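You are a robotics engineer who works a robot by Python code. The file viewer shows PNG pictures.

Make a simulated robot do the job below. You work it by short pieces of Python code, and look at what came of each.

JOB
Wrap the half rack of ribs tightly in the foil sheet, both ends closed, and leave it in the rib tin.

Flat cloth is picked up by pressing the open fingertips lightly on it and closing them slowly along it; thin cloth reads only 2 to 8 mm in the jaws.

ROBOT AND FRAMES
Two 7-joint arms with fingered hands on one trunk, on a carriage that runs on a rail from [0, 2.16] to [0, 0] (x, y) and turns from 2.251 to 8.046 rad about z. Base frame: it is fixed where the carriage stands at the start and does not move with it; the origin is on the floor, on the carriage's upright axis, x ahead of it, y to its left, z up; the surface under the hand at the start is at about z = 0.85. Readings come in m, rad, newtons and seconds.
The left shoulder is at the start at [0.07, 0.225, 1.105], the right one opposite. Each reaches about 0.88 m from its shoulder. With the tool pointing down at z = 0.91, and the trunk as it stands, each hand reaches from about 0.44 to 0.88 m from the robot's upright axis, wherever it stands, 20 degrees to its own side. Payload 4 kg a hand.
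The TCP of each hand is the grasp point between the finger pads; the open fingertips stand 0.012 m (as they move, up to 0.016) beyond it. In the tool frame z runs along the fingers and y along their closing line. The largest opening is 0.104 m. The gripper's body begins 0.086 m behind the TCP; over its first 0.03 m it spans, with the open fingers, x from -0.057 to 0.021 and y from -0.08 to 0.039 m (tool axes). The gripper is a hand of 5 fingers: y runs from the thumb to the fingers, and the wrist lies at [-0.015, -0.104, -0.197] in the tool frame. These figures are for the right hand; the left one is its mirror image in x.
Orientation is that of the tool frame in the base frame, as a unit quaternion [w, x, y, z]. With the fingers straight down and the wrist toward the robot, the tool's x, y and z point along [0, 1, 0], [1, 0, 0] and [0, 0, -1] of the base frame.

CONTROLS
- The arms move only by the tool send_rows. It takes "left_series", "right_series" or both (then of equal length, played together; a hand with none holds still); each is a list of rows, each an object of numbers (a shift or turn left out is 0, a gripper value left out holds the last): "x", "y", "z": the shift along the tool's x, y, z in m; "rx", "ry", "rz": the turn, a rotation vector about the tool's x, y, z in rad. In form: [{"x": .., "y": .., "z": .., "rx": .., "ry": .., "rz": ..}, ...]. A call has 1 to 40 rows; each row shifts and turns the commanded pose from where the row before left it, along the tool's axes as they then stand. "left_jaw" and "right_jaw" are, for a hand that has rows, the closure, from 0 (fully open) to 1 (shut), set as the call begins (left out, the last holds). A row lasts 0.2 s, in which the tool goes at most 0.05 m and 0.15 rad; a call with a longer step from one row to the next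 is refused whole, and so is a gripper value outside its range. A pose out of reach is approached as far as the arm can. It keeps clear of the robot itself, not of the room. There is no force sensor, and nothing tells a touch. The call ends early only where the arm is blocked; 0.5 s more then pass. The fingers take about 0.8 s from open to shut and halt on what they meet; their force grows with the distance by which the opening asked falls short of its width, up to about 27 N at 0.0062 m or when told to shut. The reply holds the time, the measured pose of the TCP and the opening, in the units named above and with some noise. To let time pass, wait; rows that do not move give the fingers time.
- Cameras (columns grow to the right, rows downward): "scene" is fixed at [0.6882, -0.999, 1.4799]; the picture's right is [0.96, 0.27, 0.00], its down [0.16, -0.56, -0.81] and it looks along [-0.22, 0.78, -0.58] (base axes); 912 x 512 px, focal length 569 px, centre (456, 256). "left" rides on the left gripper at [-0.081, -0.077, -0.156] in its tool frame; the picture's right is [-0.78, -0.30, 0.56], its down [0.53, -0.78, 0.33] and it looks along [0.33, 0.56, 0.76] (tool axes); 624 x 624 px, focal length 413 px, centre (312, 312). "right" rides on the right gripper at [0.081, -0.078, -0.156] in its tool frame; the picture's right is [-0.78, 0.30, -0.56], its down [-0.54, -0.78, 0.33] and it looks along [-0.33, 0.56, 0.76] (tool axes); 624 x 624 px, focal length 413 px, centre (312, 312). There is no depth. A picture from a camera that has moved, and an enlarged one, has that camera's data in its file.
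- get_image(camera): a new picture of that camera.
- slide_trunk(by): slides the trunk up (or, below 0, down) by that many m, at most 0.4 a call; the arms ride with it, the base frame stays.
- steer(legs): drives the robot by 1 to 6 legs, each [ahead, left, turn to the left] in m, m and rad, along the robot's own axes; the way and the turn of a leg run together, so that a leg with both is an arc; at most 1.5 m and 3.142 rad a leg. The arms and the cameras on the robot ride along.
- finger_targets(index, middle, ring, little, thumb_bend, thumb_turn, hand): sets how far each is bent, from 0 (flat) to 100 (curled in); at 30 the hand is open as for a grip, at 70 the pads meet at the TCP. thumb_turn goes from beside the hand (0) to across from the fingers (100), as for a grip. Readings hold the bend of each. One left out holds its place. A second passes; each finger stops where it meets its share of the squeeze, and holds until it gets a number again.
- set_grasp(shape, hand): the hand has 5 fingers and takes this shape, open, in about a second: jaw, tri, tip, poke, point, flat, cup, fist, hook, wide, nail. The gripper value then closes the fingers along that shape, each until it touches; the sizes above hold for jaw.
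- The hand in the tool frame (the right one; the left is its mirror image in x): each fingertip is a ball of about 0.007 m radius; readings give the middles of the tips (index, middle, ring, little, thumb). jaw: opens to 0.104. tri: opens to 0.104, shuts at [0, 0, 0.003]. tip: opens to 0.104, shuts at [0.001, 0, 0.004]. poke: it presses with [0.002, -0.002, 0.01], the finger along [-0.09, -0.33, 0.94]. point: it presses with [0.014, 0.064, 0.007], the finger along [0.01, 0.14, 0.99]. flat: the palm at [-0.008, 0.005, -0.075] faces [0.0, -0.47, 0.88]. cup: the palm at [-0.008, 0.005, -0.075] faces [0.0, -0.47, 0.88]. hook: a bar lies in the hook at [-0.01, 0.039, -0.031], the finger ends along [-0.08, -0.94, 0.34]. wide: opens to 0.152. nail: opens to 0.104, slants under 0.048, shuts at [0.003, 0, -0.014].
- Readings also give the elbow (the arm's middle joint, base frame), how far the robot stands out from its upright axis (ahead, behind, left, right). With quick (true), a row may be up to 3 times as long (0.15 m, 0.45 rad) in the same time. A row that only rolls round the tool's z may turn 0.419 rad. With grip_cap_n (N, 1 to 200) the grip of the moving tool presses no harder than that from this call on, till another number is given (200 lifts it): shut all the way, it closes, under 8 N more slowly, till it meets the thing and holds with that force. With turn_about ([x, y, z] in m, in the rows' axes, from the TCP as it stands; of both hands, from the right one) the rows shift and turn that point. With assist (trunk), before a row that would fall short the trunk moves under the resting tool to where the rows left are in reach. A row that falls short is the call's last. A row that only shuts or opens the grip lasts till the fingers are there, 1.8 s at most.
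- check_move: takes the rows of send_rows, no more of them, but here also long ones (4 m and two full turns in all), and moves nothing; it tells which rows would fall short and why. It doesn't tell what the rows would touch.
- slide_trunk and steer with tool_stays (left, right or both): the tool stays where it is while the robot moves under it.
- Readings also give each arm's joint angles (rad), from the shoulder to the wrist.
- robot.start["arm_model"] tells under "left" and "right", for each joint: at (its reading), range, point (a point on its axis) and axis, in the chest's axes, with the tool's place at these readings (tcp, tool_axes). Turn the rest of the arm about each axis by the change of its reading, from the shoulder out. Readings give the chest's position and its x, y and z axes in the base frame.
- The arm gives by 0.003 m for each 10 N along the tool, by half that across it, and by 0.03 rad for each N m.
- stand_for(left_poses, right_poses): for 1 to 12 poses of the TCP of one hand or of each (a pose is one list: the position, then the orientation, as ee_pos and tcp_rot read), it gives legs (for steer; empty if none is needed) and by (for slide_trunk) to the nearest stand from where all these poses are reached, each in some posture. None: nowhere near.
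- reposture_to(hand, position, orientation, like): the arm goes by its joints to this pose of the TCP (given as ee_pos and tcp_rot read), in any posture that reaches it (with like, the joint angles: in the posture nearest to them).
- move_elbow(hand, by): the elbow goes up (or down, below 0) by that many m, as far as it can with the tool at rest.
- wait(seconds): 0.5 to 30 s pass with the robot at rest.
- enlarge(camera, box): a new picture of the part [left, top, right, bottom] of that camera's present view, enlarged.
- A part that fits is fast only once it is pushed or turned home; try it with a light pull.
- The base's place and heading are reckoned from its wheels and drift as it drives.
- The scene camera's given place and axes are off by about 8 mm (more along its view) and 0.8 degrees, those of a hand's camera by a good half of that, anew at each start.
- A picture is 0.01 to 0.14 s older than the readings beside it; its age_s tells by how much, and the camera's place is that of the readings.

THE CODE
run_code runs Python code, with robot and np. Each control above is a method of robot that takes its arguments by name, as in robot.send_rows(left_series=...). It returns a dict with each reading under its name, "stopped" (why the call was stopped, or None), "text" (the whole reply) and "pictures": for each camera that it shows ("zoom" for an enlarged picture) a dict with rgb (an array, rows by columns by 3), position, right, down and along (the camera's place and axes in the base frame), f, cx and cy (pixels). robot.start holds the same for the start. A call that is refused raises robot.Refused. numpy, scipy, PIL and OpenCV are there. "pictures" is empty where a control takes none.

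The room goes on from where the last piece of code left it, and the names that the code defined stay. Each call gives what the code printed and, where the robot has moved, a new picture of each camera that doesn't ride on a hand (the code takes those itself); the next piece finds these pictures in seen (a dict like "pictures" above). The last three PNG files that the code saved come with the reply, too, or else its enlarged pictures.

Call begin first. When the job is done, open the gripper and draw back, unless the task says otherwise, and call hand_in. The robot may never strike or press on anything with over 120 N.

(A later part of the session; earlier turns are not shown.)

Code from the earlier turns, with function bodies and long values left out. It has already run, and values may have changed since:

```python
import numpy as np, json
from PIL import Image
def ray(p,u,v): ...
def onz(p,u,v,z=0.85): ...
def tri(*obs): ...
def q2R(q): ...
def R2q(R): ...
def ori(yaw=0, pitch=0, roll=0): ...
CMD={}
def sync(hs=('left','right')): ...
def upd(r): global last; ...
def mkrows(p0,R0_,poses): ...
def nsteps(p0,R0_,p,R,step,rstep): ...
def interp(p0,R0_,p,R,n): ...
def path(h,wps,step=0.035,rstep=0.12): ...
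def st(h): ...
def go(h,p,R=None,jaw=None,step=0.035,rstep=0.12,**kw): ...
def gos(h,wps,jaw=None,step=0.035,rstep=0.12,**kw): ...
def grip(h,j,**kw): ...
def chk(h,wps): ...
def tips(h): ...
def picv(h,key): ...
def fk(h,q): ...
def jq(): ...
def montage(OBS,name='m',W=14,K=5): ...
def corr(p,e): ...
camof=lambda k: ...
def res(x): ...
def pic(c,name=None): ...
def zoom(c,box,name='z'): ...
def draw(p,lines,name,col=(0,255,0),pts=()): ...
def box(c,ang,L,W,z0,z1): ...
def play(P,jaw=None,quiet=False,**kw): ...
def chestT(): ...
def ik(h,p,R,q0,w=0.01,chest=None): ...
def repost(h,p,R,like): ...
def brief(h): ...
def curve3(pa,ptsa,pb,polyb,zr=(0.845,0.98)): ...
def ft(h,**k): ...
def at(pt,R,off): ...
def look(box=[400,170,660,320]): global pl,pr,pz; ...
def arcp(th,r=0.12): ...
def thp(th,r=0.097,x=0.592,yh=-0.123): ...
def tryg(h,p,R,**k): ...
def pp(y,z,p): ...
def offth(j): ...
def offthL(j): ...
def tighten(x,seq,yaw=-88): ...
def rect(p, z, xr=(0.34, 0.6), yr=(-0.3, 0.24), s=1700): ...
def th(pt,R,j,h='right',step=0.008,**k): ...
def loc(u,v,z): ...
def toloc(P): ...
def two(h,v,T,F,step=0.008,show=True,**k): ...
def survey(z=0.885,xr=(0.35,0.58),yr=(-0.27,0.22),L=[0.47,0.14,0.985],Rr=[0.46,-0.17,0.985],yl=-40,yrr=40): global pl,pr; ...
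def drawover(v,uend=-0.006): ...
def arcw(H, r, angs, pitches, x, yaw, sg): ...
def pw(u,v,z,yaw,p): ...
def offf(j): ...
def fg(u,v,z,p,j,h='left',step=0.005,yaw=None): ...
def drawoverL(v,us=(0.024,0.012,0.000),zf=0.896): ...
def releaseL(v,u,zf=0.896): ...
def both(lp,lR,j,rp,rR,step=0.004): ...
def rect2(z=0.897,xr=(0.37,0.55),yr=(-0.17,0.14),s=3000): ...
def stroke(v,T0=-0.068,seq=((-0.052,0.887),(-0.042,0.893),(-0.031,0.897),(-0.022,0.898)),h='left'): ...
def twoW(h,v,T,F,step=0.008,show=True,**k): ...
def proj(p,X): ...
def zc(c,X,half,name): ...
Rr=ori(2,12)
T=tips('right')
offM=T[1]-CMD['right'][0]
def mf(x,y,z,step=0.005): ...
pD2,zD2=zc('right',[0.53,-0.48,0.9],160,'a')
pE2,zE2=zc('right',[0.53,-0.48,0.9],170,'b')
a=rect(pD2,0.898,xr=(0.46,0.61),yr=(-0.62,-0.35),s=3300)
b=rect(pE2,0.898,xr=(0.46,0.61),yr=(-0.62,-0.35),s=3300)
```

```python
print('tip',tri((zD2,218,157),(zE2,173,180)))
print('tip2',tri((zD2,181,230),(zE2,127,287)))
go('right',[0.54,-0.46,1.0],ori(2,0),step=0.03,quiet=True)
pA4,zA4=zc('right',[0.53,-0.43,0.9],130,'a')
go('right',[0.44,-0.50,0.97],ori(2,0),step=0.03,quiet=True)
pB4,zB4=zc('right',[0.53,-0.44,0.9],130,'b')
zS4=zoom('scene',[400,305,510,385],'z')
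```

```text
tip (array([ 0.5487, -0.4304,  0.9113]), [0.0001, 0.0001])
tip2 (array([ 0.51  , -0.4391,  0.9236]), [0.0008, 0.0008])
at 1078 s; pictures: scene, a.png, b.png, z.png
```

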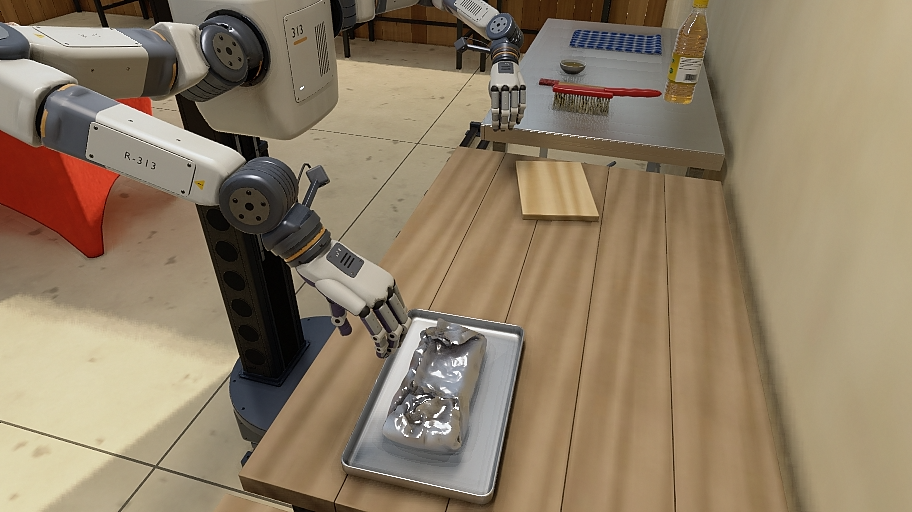

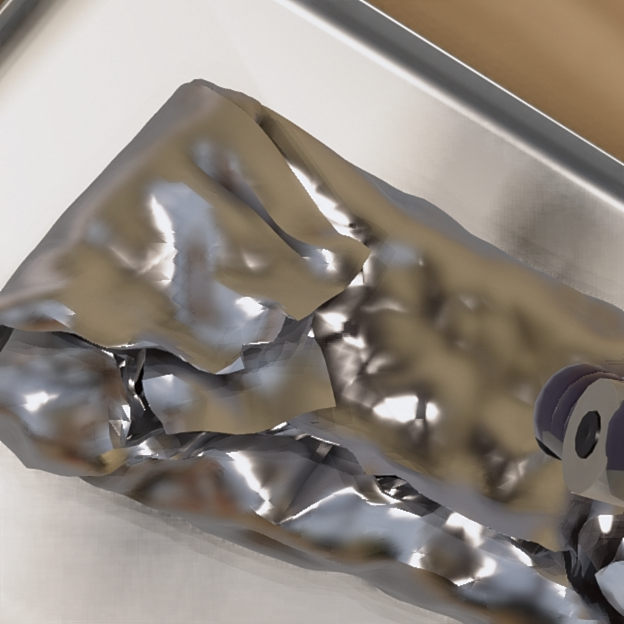

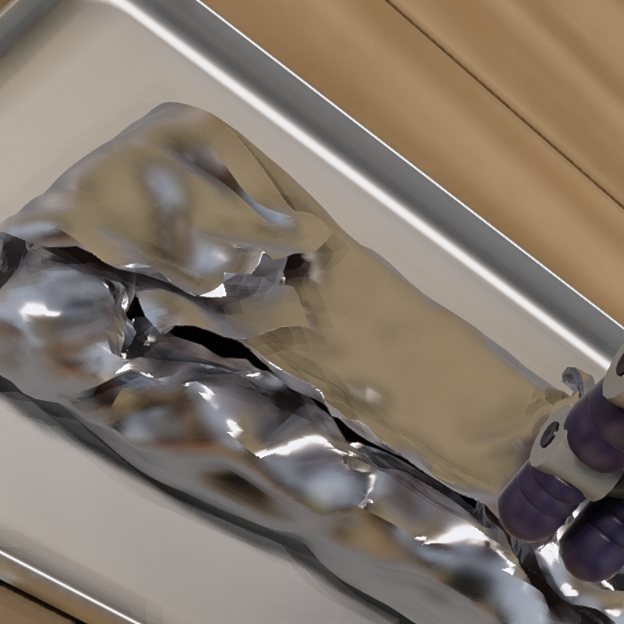

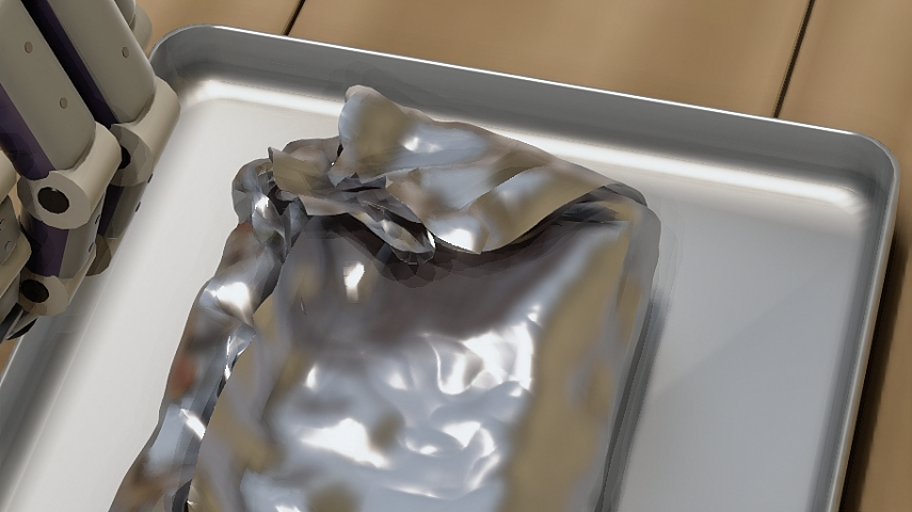

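```python
go('right',[0.50,-0.45,0.98],ori(2,0),jaw=0.78,step=0.03,quiet=True)
upd(robot.wait(seconds=0.6))
go('right',[0.526,-0.427,0.95],ori(2,0),step=0.02,quiet=True)
go('right',[0.526,-0.428,0.92],ori(2,0),step=0.005,quiet=True)
go('right',[0.525,-0.429,0.9055],ori(2,0),step=0.003,quiet=True)
upd(robot.wait(seconds=0.6)); brief('right'); print(tips('right'))
go('right',[0.525,-0.429,0.94],ori(2,0),step=0.005,quiet=True)
go('right',[0.54,-0.46,1.0],ori(2,0),step=0.02,quiet=True)
pA4,zA4=zc('right',[0.53,-0.43,0.9],130,'a')
go('right',[0.44,-0.50,0.97],ori(2,0),step=0.03,quiet=True)
pB4,zB4=zc('right',[0.53,-0.44,0.9],130,'b')
zS4=zoom('scene',[400,305,510,385],'z')
```

```text
cmd [ 0.525  -0.429   0.9055] err [0.0017 0.0023 0.0009] rot [-0.2  0.1 -0.3] w 0.0215 tipz [0.9032 0.9018 0.9066 0.9185 0.9031] [61.0, 61.0, 61.0, 61.0, 62.0, 100.0]
[[ 0.5451 -0.4194  0.9032]
 [ 0.5447 -0.4371  0.9018]
 [ 0.5476 -0.454   0.9066]
 [ 0.5504 -0.4674  0.9185]
 [ 0.5075 -0.4278  0.9031]]
at 1089 s; pictures: scene, a.png, b.png, z.png
```

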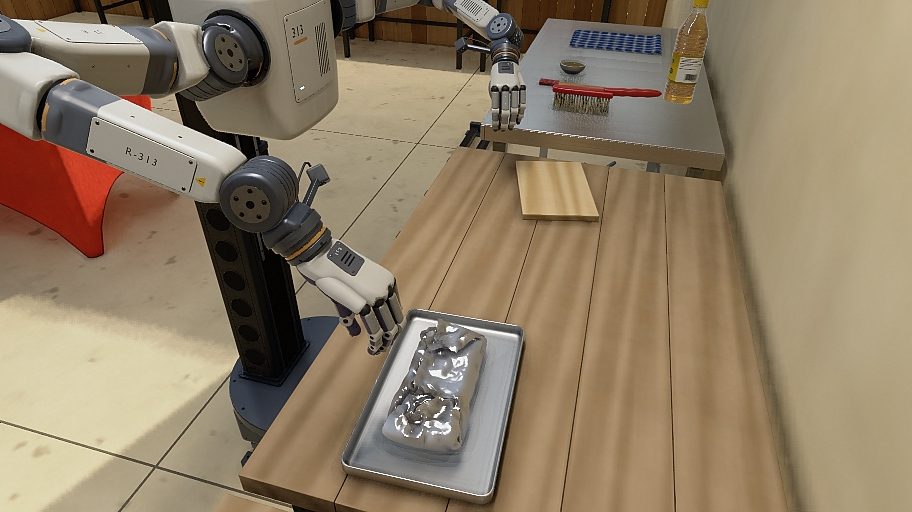

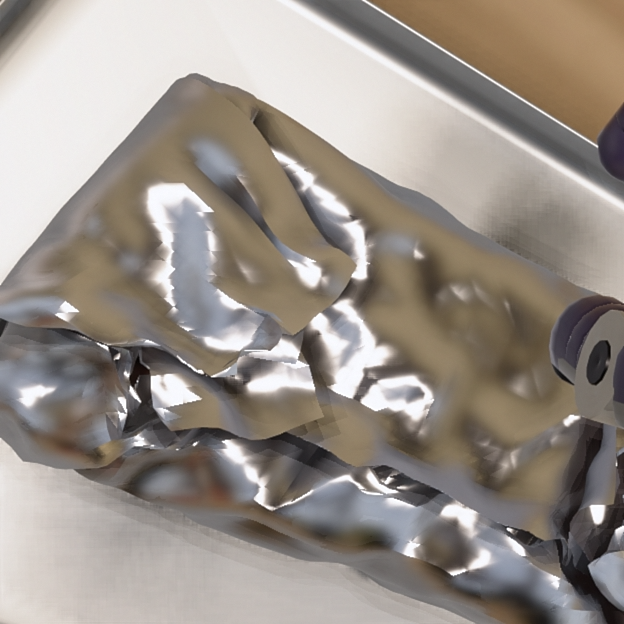

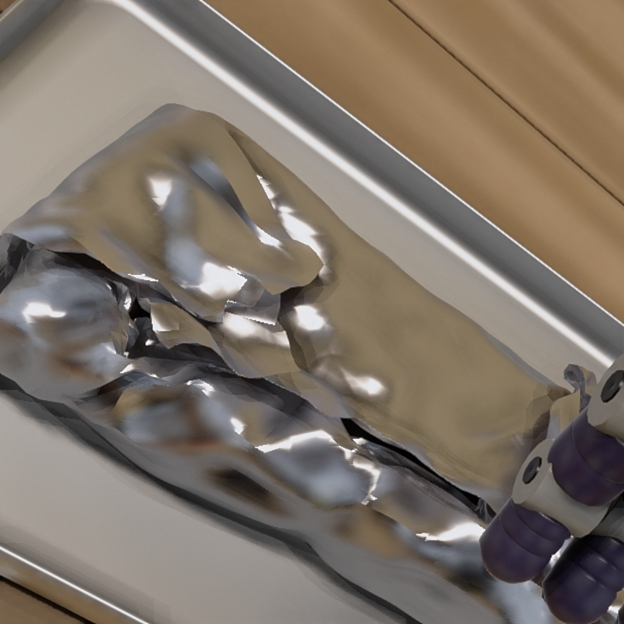

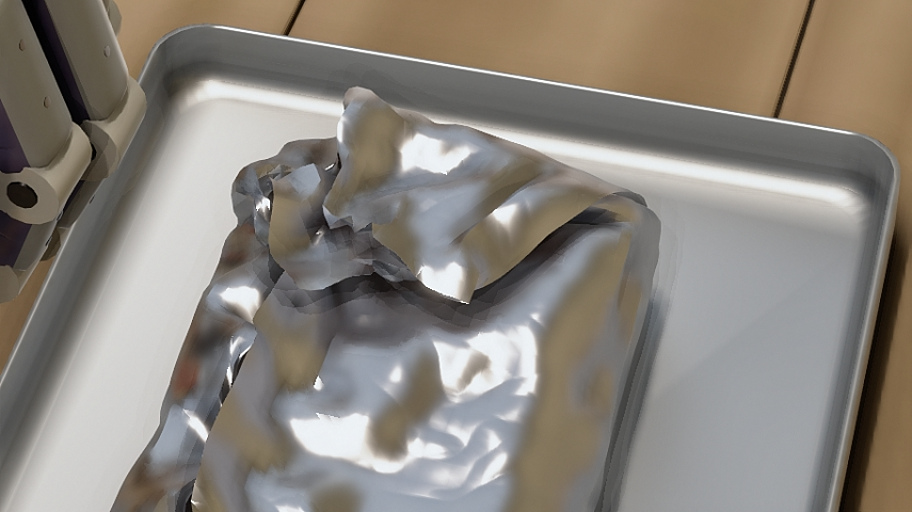

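```python
go('right',np.array([0.511,-0.486,0.97])-offM,Rr,jaw=0.55,step=0.025,quiet=True)
upd(robot.wait(seconds=0.6))
mf(0.512,-0.485,0.92,0.01)
mf(0.511,-0.485,0.9015,0.003)
upd(robot.wait(seconds=0.5)); brief('right')
mf(0.511,-0.485,0.935,0.005)
go('right',[0.49,-0.50,0.98],ori(2,0),jaw=0.78,step=0.025,quiet=True)
go('right',[0.45,-0.56,0.97],ori(2,0),step=0.03,quiet=True)
pD2,zD2=zc('right',[0.53,-0.48,0.9],160,'a')
go('right',[0.53,-0.53,1.02],ori(2,0),step=0.03,quiet=True)
pE2,zE2=zc('right',[0.53,-0.48,0.9],170,'b')
a=rect(pD2,0.898,xr=(0.46,0.61),yr=(-0.62,-0.35),s=3300); b=rect(pE2,0.898,xr=(0.46,0.61),yr=(-0.62,-0.35),s=3300)
Image.fromarray(np.vstack([a,b])).save('rect.png')
```

```text
[[0.5122, -0.4683, 0.9172], [0.5122, -0.485, 0.9179], [0.5154, -0.5025, 0.9199], [0.5193, -0.5157, 0.9324], [0.4515, -0.4769, 0.9313]]
[[0.512, -0.4676, 0.899], [0.5119, -0.4843, 0.8996], [0.5151, -0.5018, 0.9017], [0.5189, -0.515, 0.9141], [0.4513, -0.476, 0.913]]
cmd [ 0.4784 -0.4785  0.9103] err [ 0.0047  0.0041 -0.0008] rot [-0.2  0.1 -0. ] w 0.0464 tipz [0.899  0.8996 0.9017 0.9141 0.913 ] [52.0, 52.0, 52.0, 52.0, 52.0, 100.0]
[[0.5108, -0.469, 0.9332], [0.5107, -0.4857, 0.9338], [0.5139, -0.5032, 0.9359], [0.5177, -0.5164, 0.9483], [0.4501, -0.4774, 0.9472]]
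at 1100 s; pictures: scene, a.png, b.png, rect.png
```

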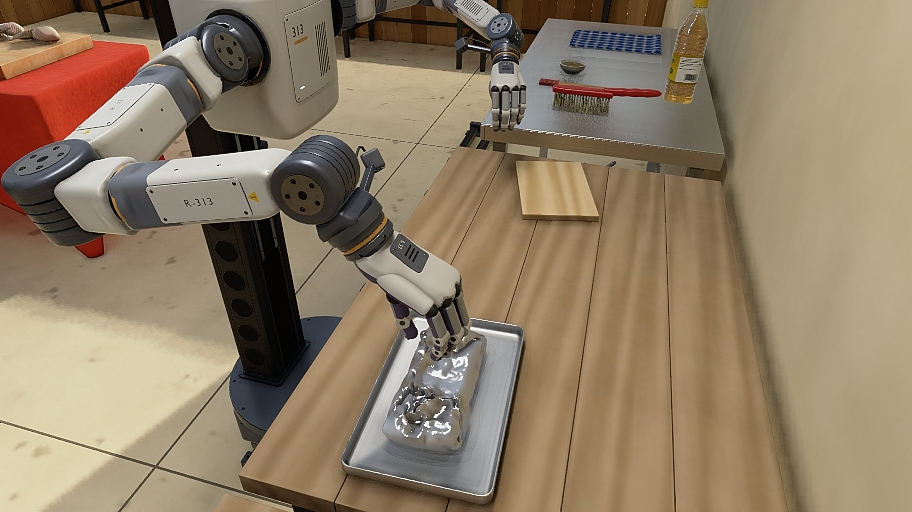

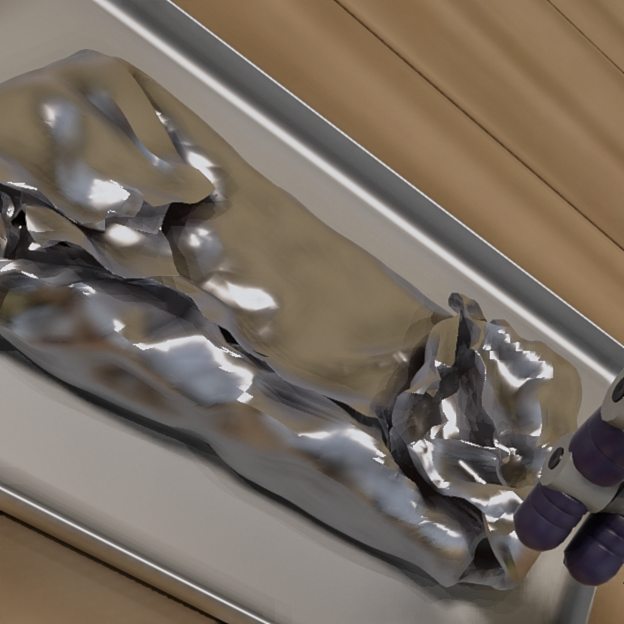

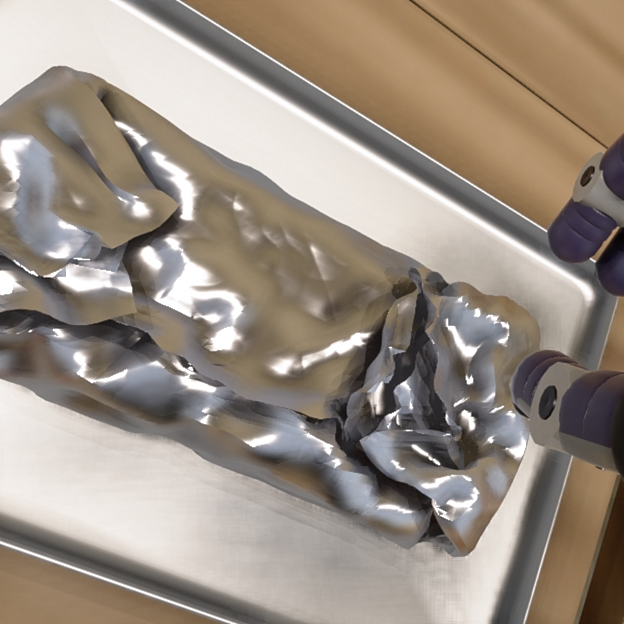

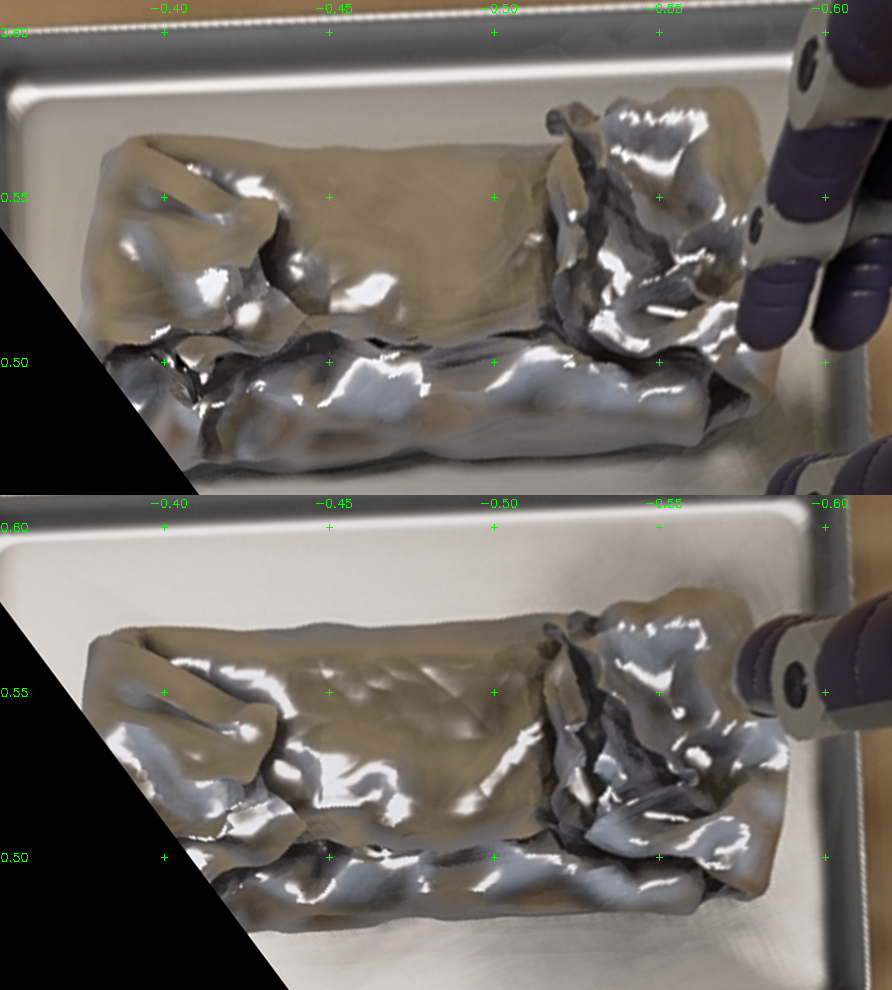

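```python
go('right',[0.526,-0.538,0.95],ori(2,0),step=0.02,quiet=True)
go('right',[0.526,-0.538,0.925],ori(2,0),step=0.007,quiet=True)
go('right',[0.526,-0.537,0.9085],ori(2,0),step=0.003,quiet=True)
upd(robot.wait(seconds=0.6)); brief('right'); print(tips('right'))
go('right',[0.526,-0.537,0.94],ori(2,0),step=0.005,quiet=True)
go('right',[0.53,-0.55,1.01],ori(2,0),step=0.02,quiet=True)
pE3,zE3=zc('right',[0.53,-0.50,0.9],160,'b')
go('right',[0.45,-0.57,0.97],ori(2,0),step=0.03,quiet=True)
pD3,zD3=zc('right',[0.53,-0.49,0.9],160,'a')
go('right',[0.48,-0.36,1.06],ori(2,0),step=0.03,quiet=True)
zS5=zoom('scene',[350,310,530,470],'z')
```

```text
cmd [ 0.526  -0.537   0.9085] err [ 0.0045  0.0035 -0.0001] rot [-0.3  0.2 -0.3] w 0.0235 tipz [0.905  0.9045 0.9071 0.9205 0.9055] [61.0, 61.0, 61.0, 61.0, 61.0, 100.0]
[[ 0.5484 -0.5264  0.905 ]
 [ 0.5487 -0.5437  0.9045]
 [ 0.5499 -0.5614  0.9071]
 [ 0.5534 -0.5747  0.9205]
 [ 0.5118 -0.5344  0.9055]]
at 1111 s; pictures: scene, b.png, a.png, z.png
```

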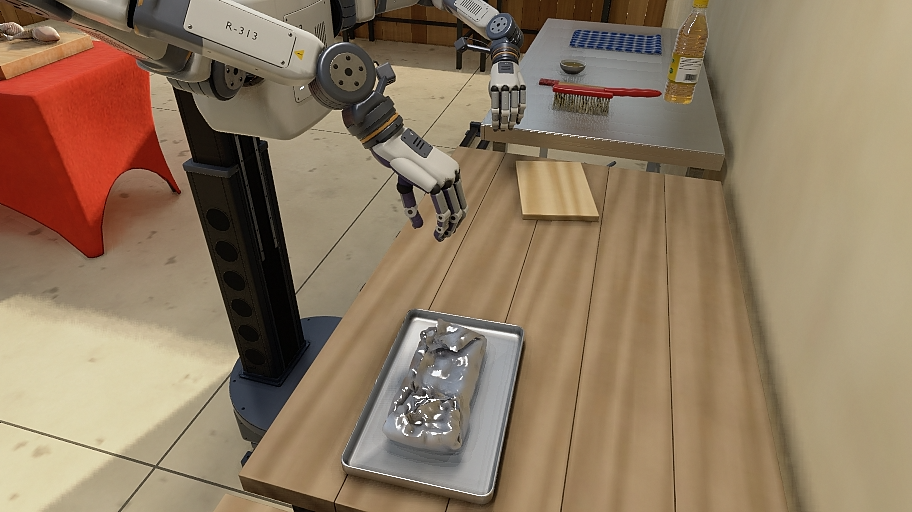

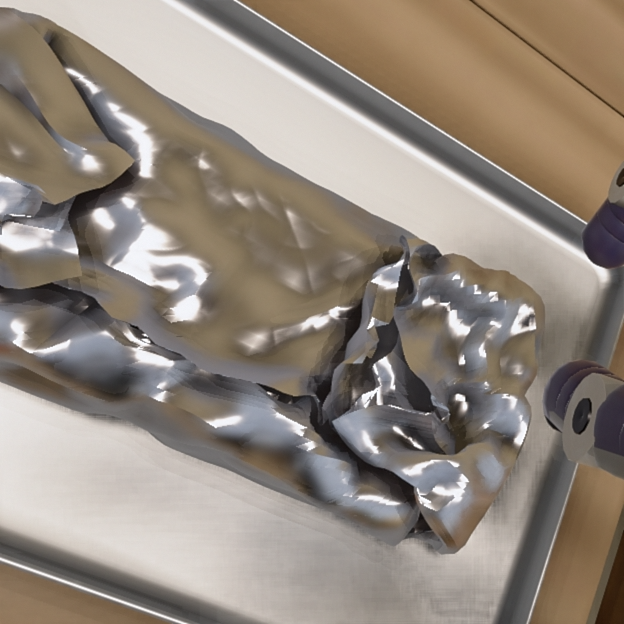

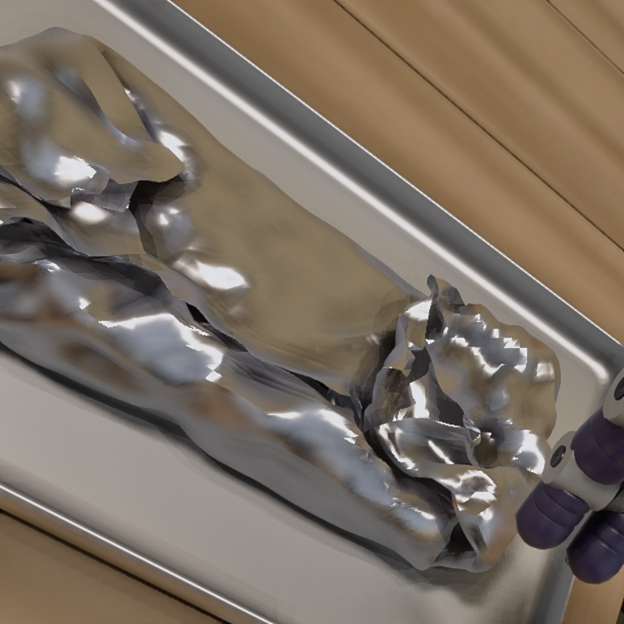

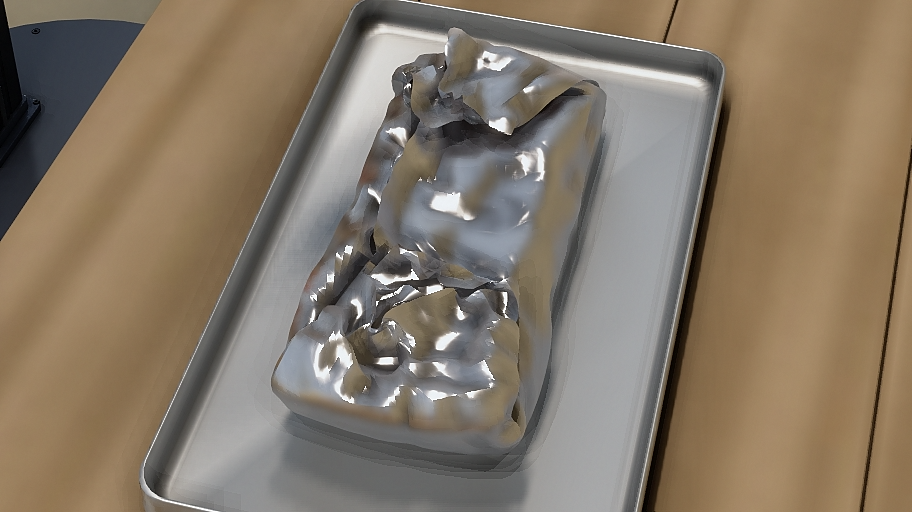

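```python
go('right',[0.47,-0.27,1.07],ori(2,0),jaw=0.0,step=0.03)
go('left',[0.46,0.20,1.05],CMD['left'][1],jaw=0.0,step=0.03)
upd(robot.wait(seconds=10))
ps=pic('scene','')
zS6=zoom('scene',[350,310,530,470],'z')
s0=robot.start['pictures']['scene']['rgb']
Image.fromarray(np.vstack([s0,ps['rgb']])).save('cmp.png')
print(np.abs(zS6['rgb'].astype(int)-zS5['rgb'].astype(int)).mean())
```

```text
right t 1112.4 pos [ 0.4723 -0.266   1.0699] err [ 0.0023  0.004  -0.0001] roterr [-0.2  0.1 -0.3] w 0.0984 bend [30.0, 30.0, 30.0, 30.0, 34.0, 98.0] stop None
left t 1113.4 pos [0.4614 0.1993 1.0508] err [ 0.0014 -0.0007  0.0008] roterr [ 0.2  0.  -0.2] w 0.1007 bend [32.0, 30.0, 30.0, 32.0, 30.0, 97.0] stop None
5.077321905838816
at 1123 s; pictures: scene, z.png, cmp.png
```

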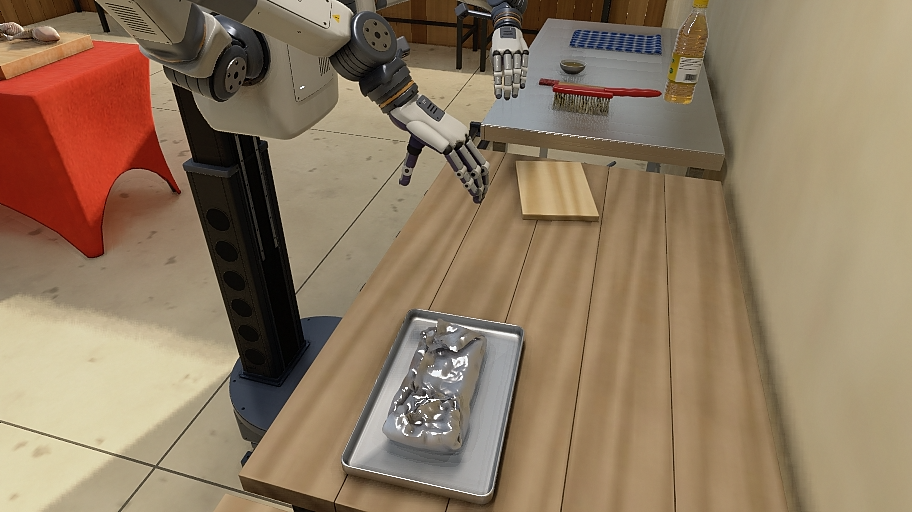

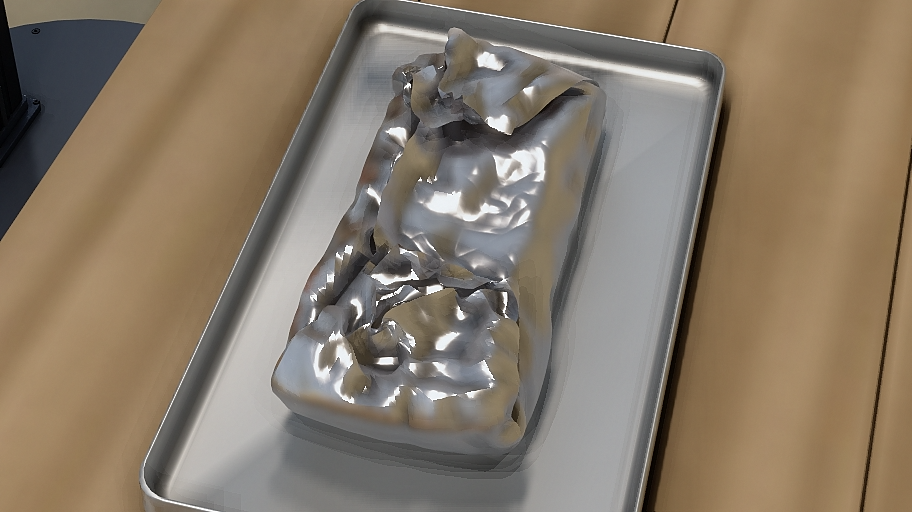

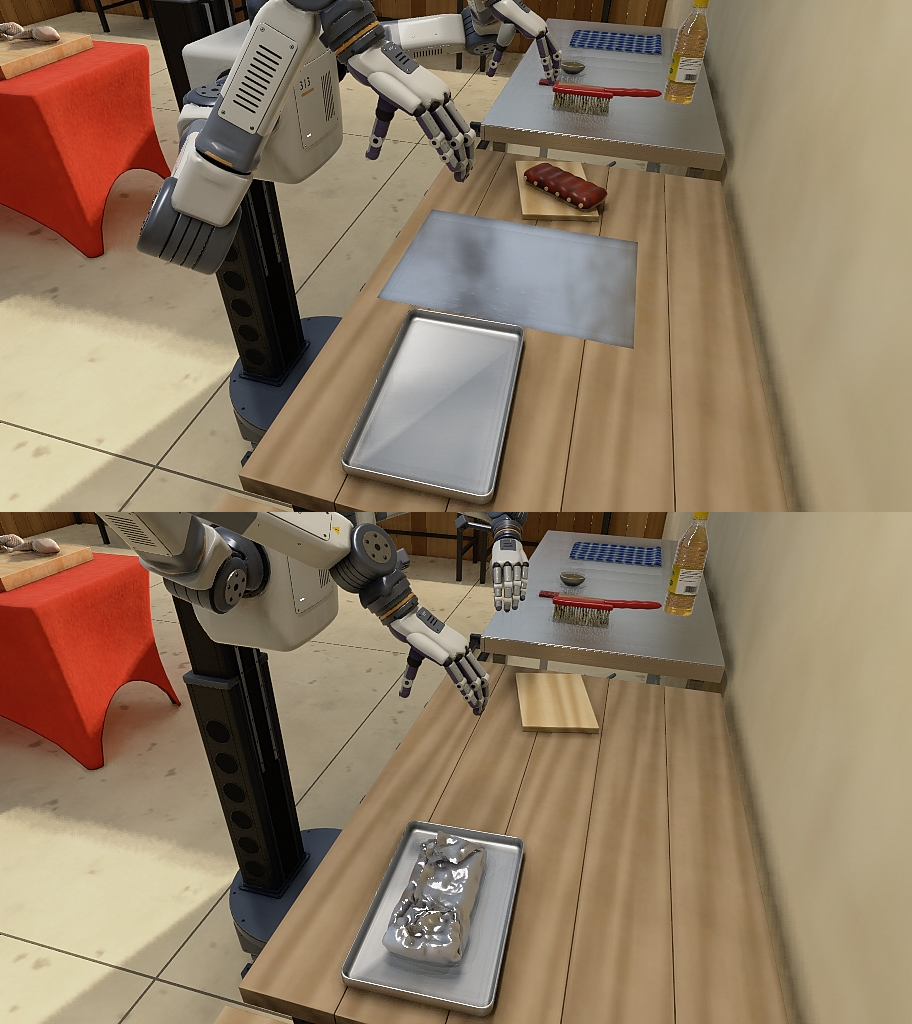

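Request:
hand_in()

```text
Handed in.
```

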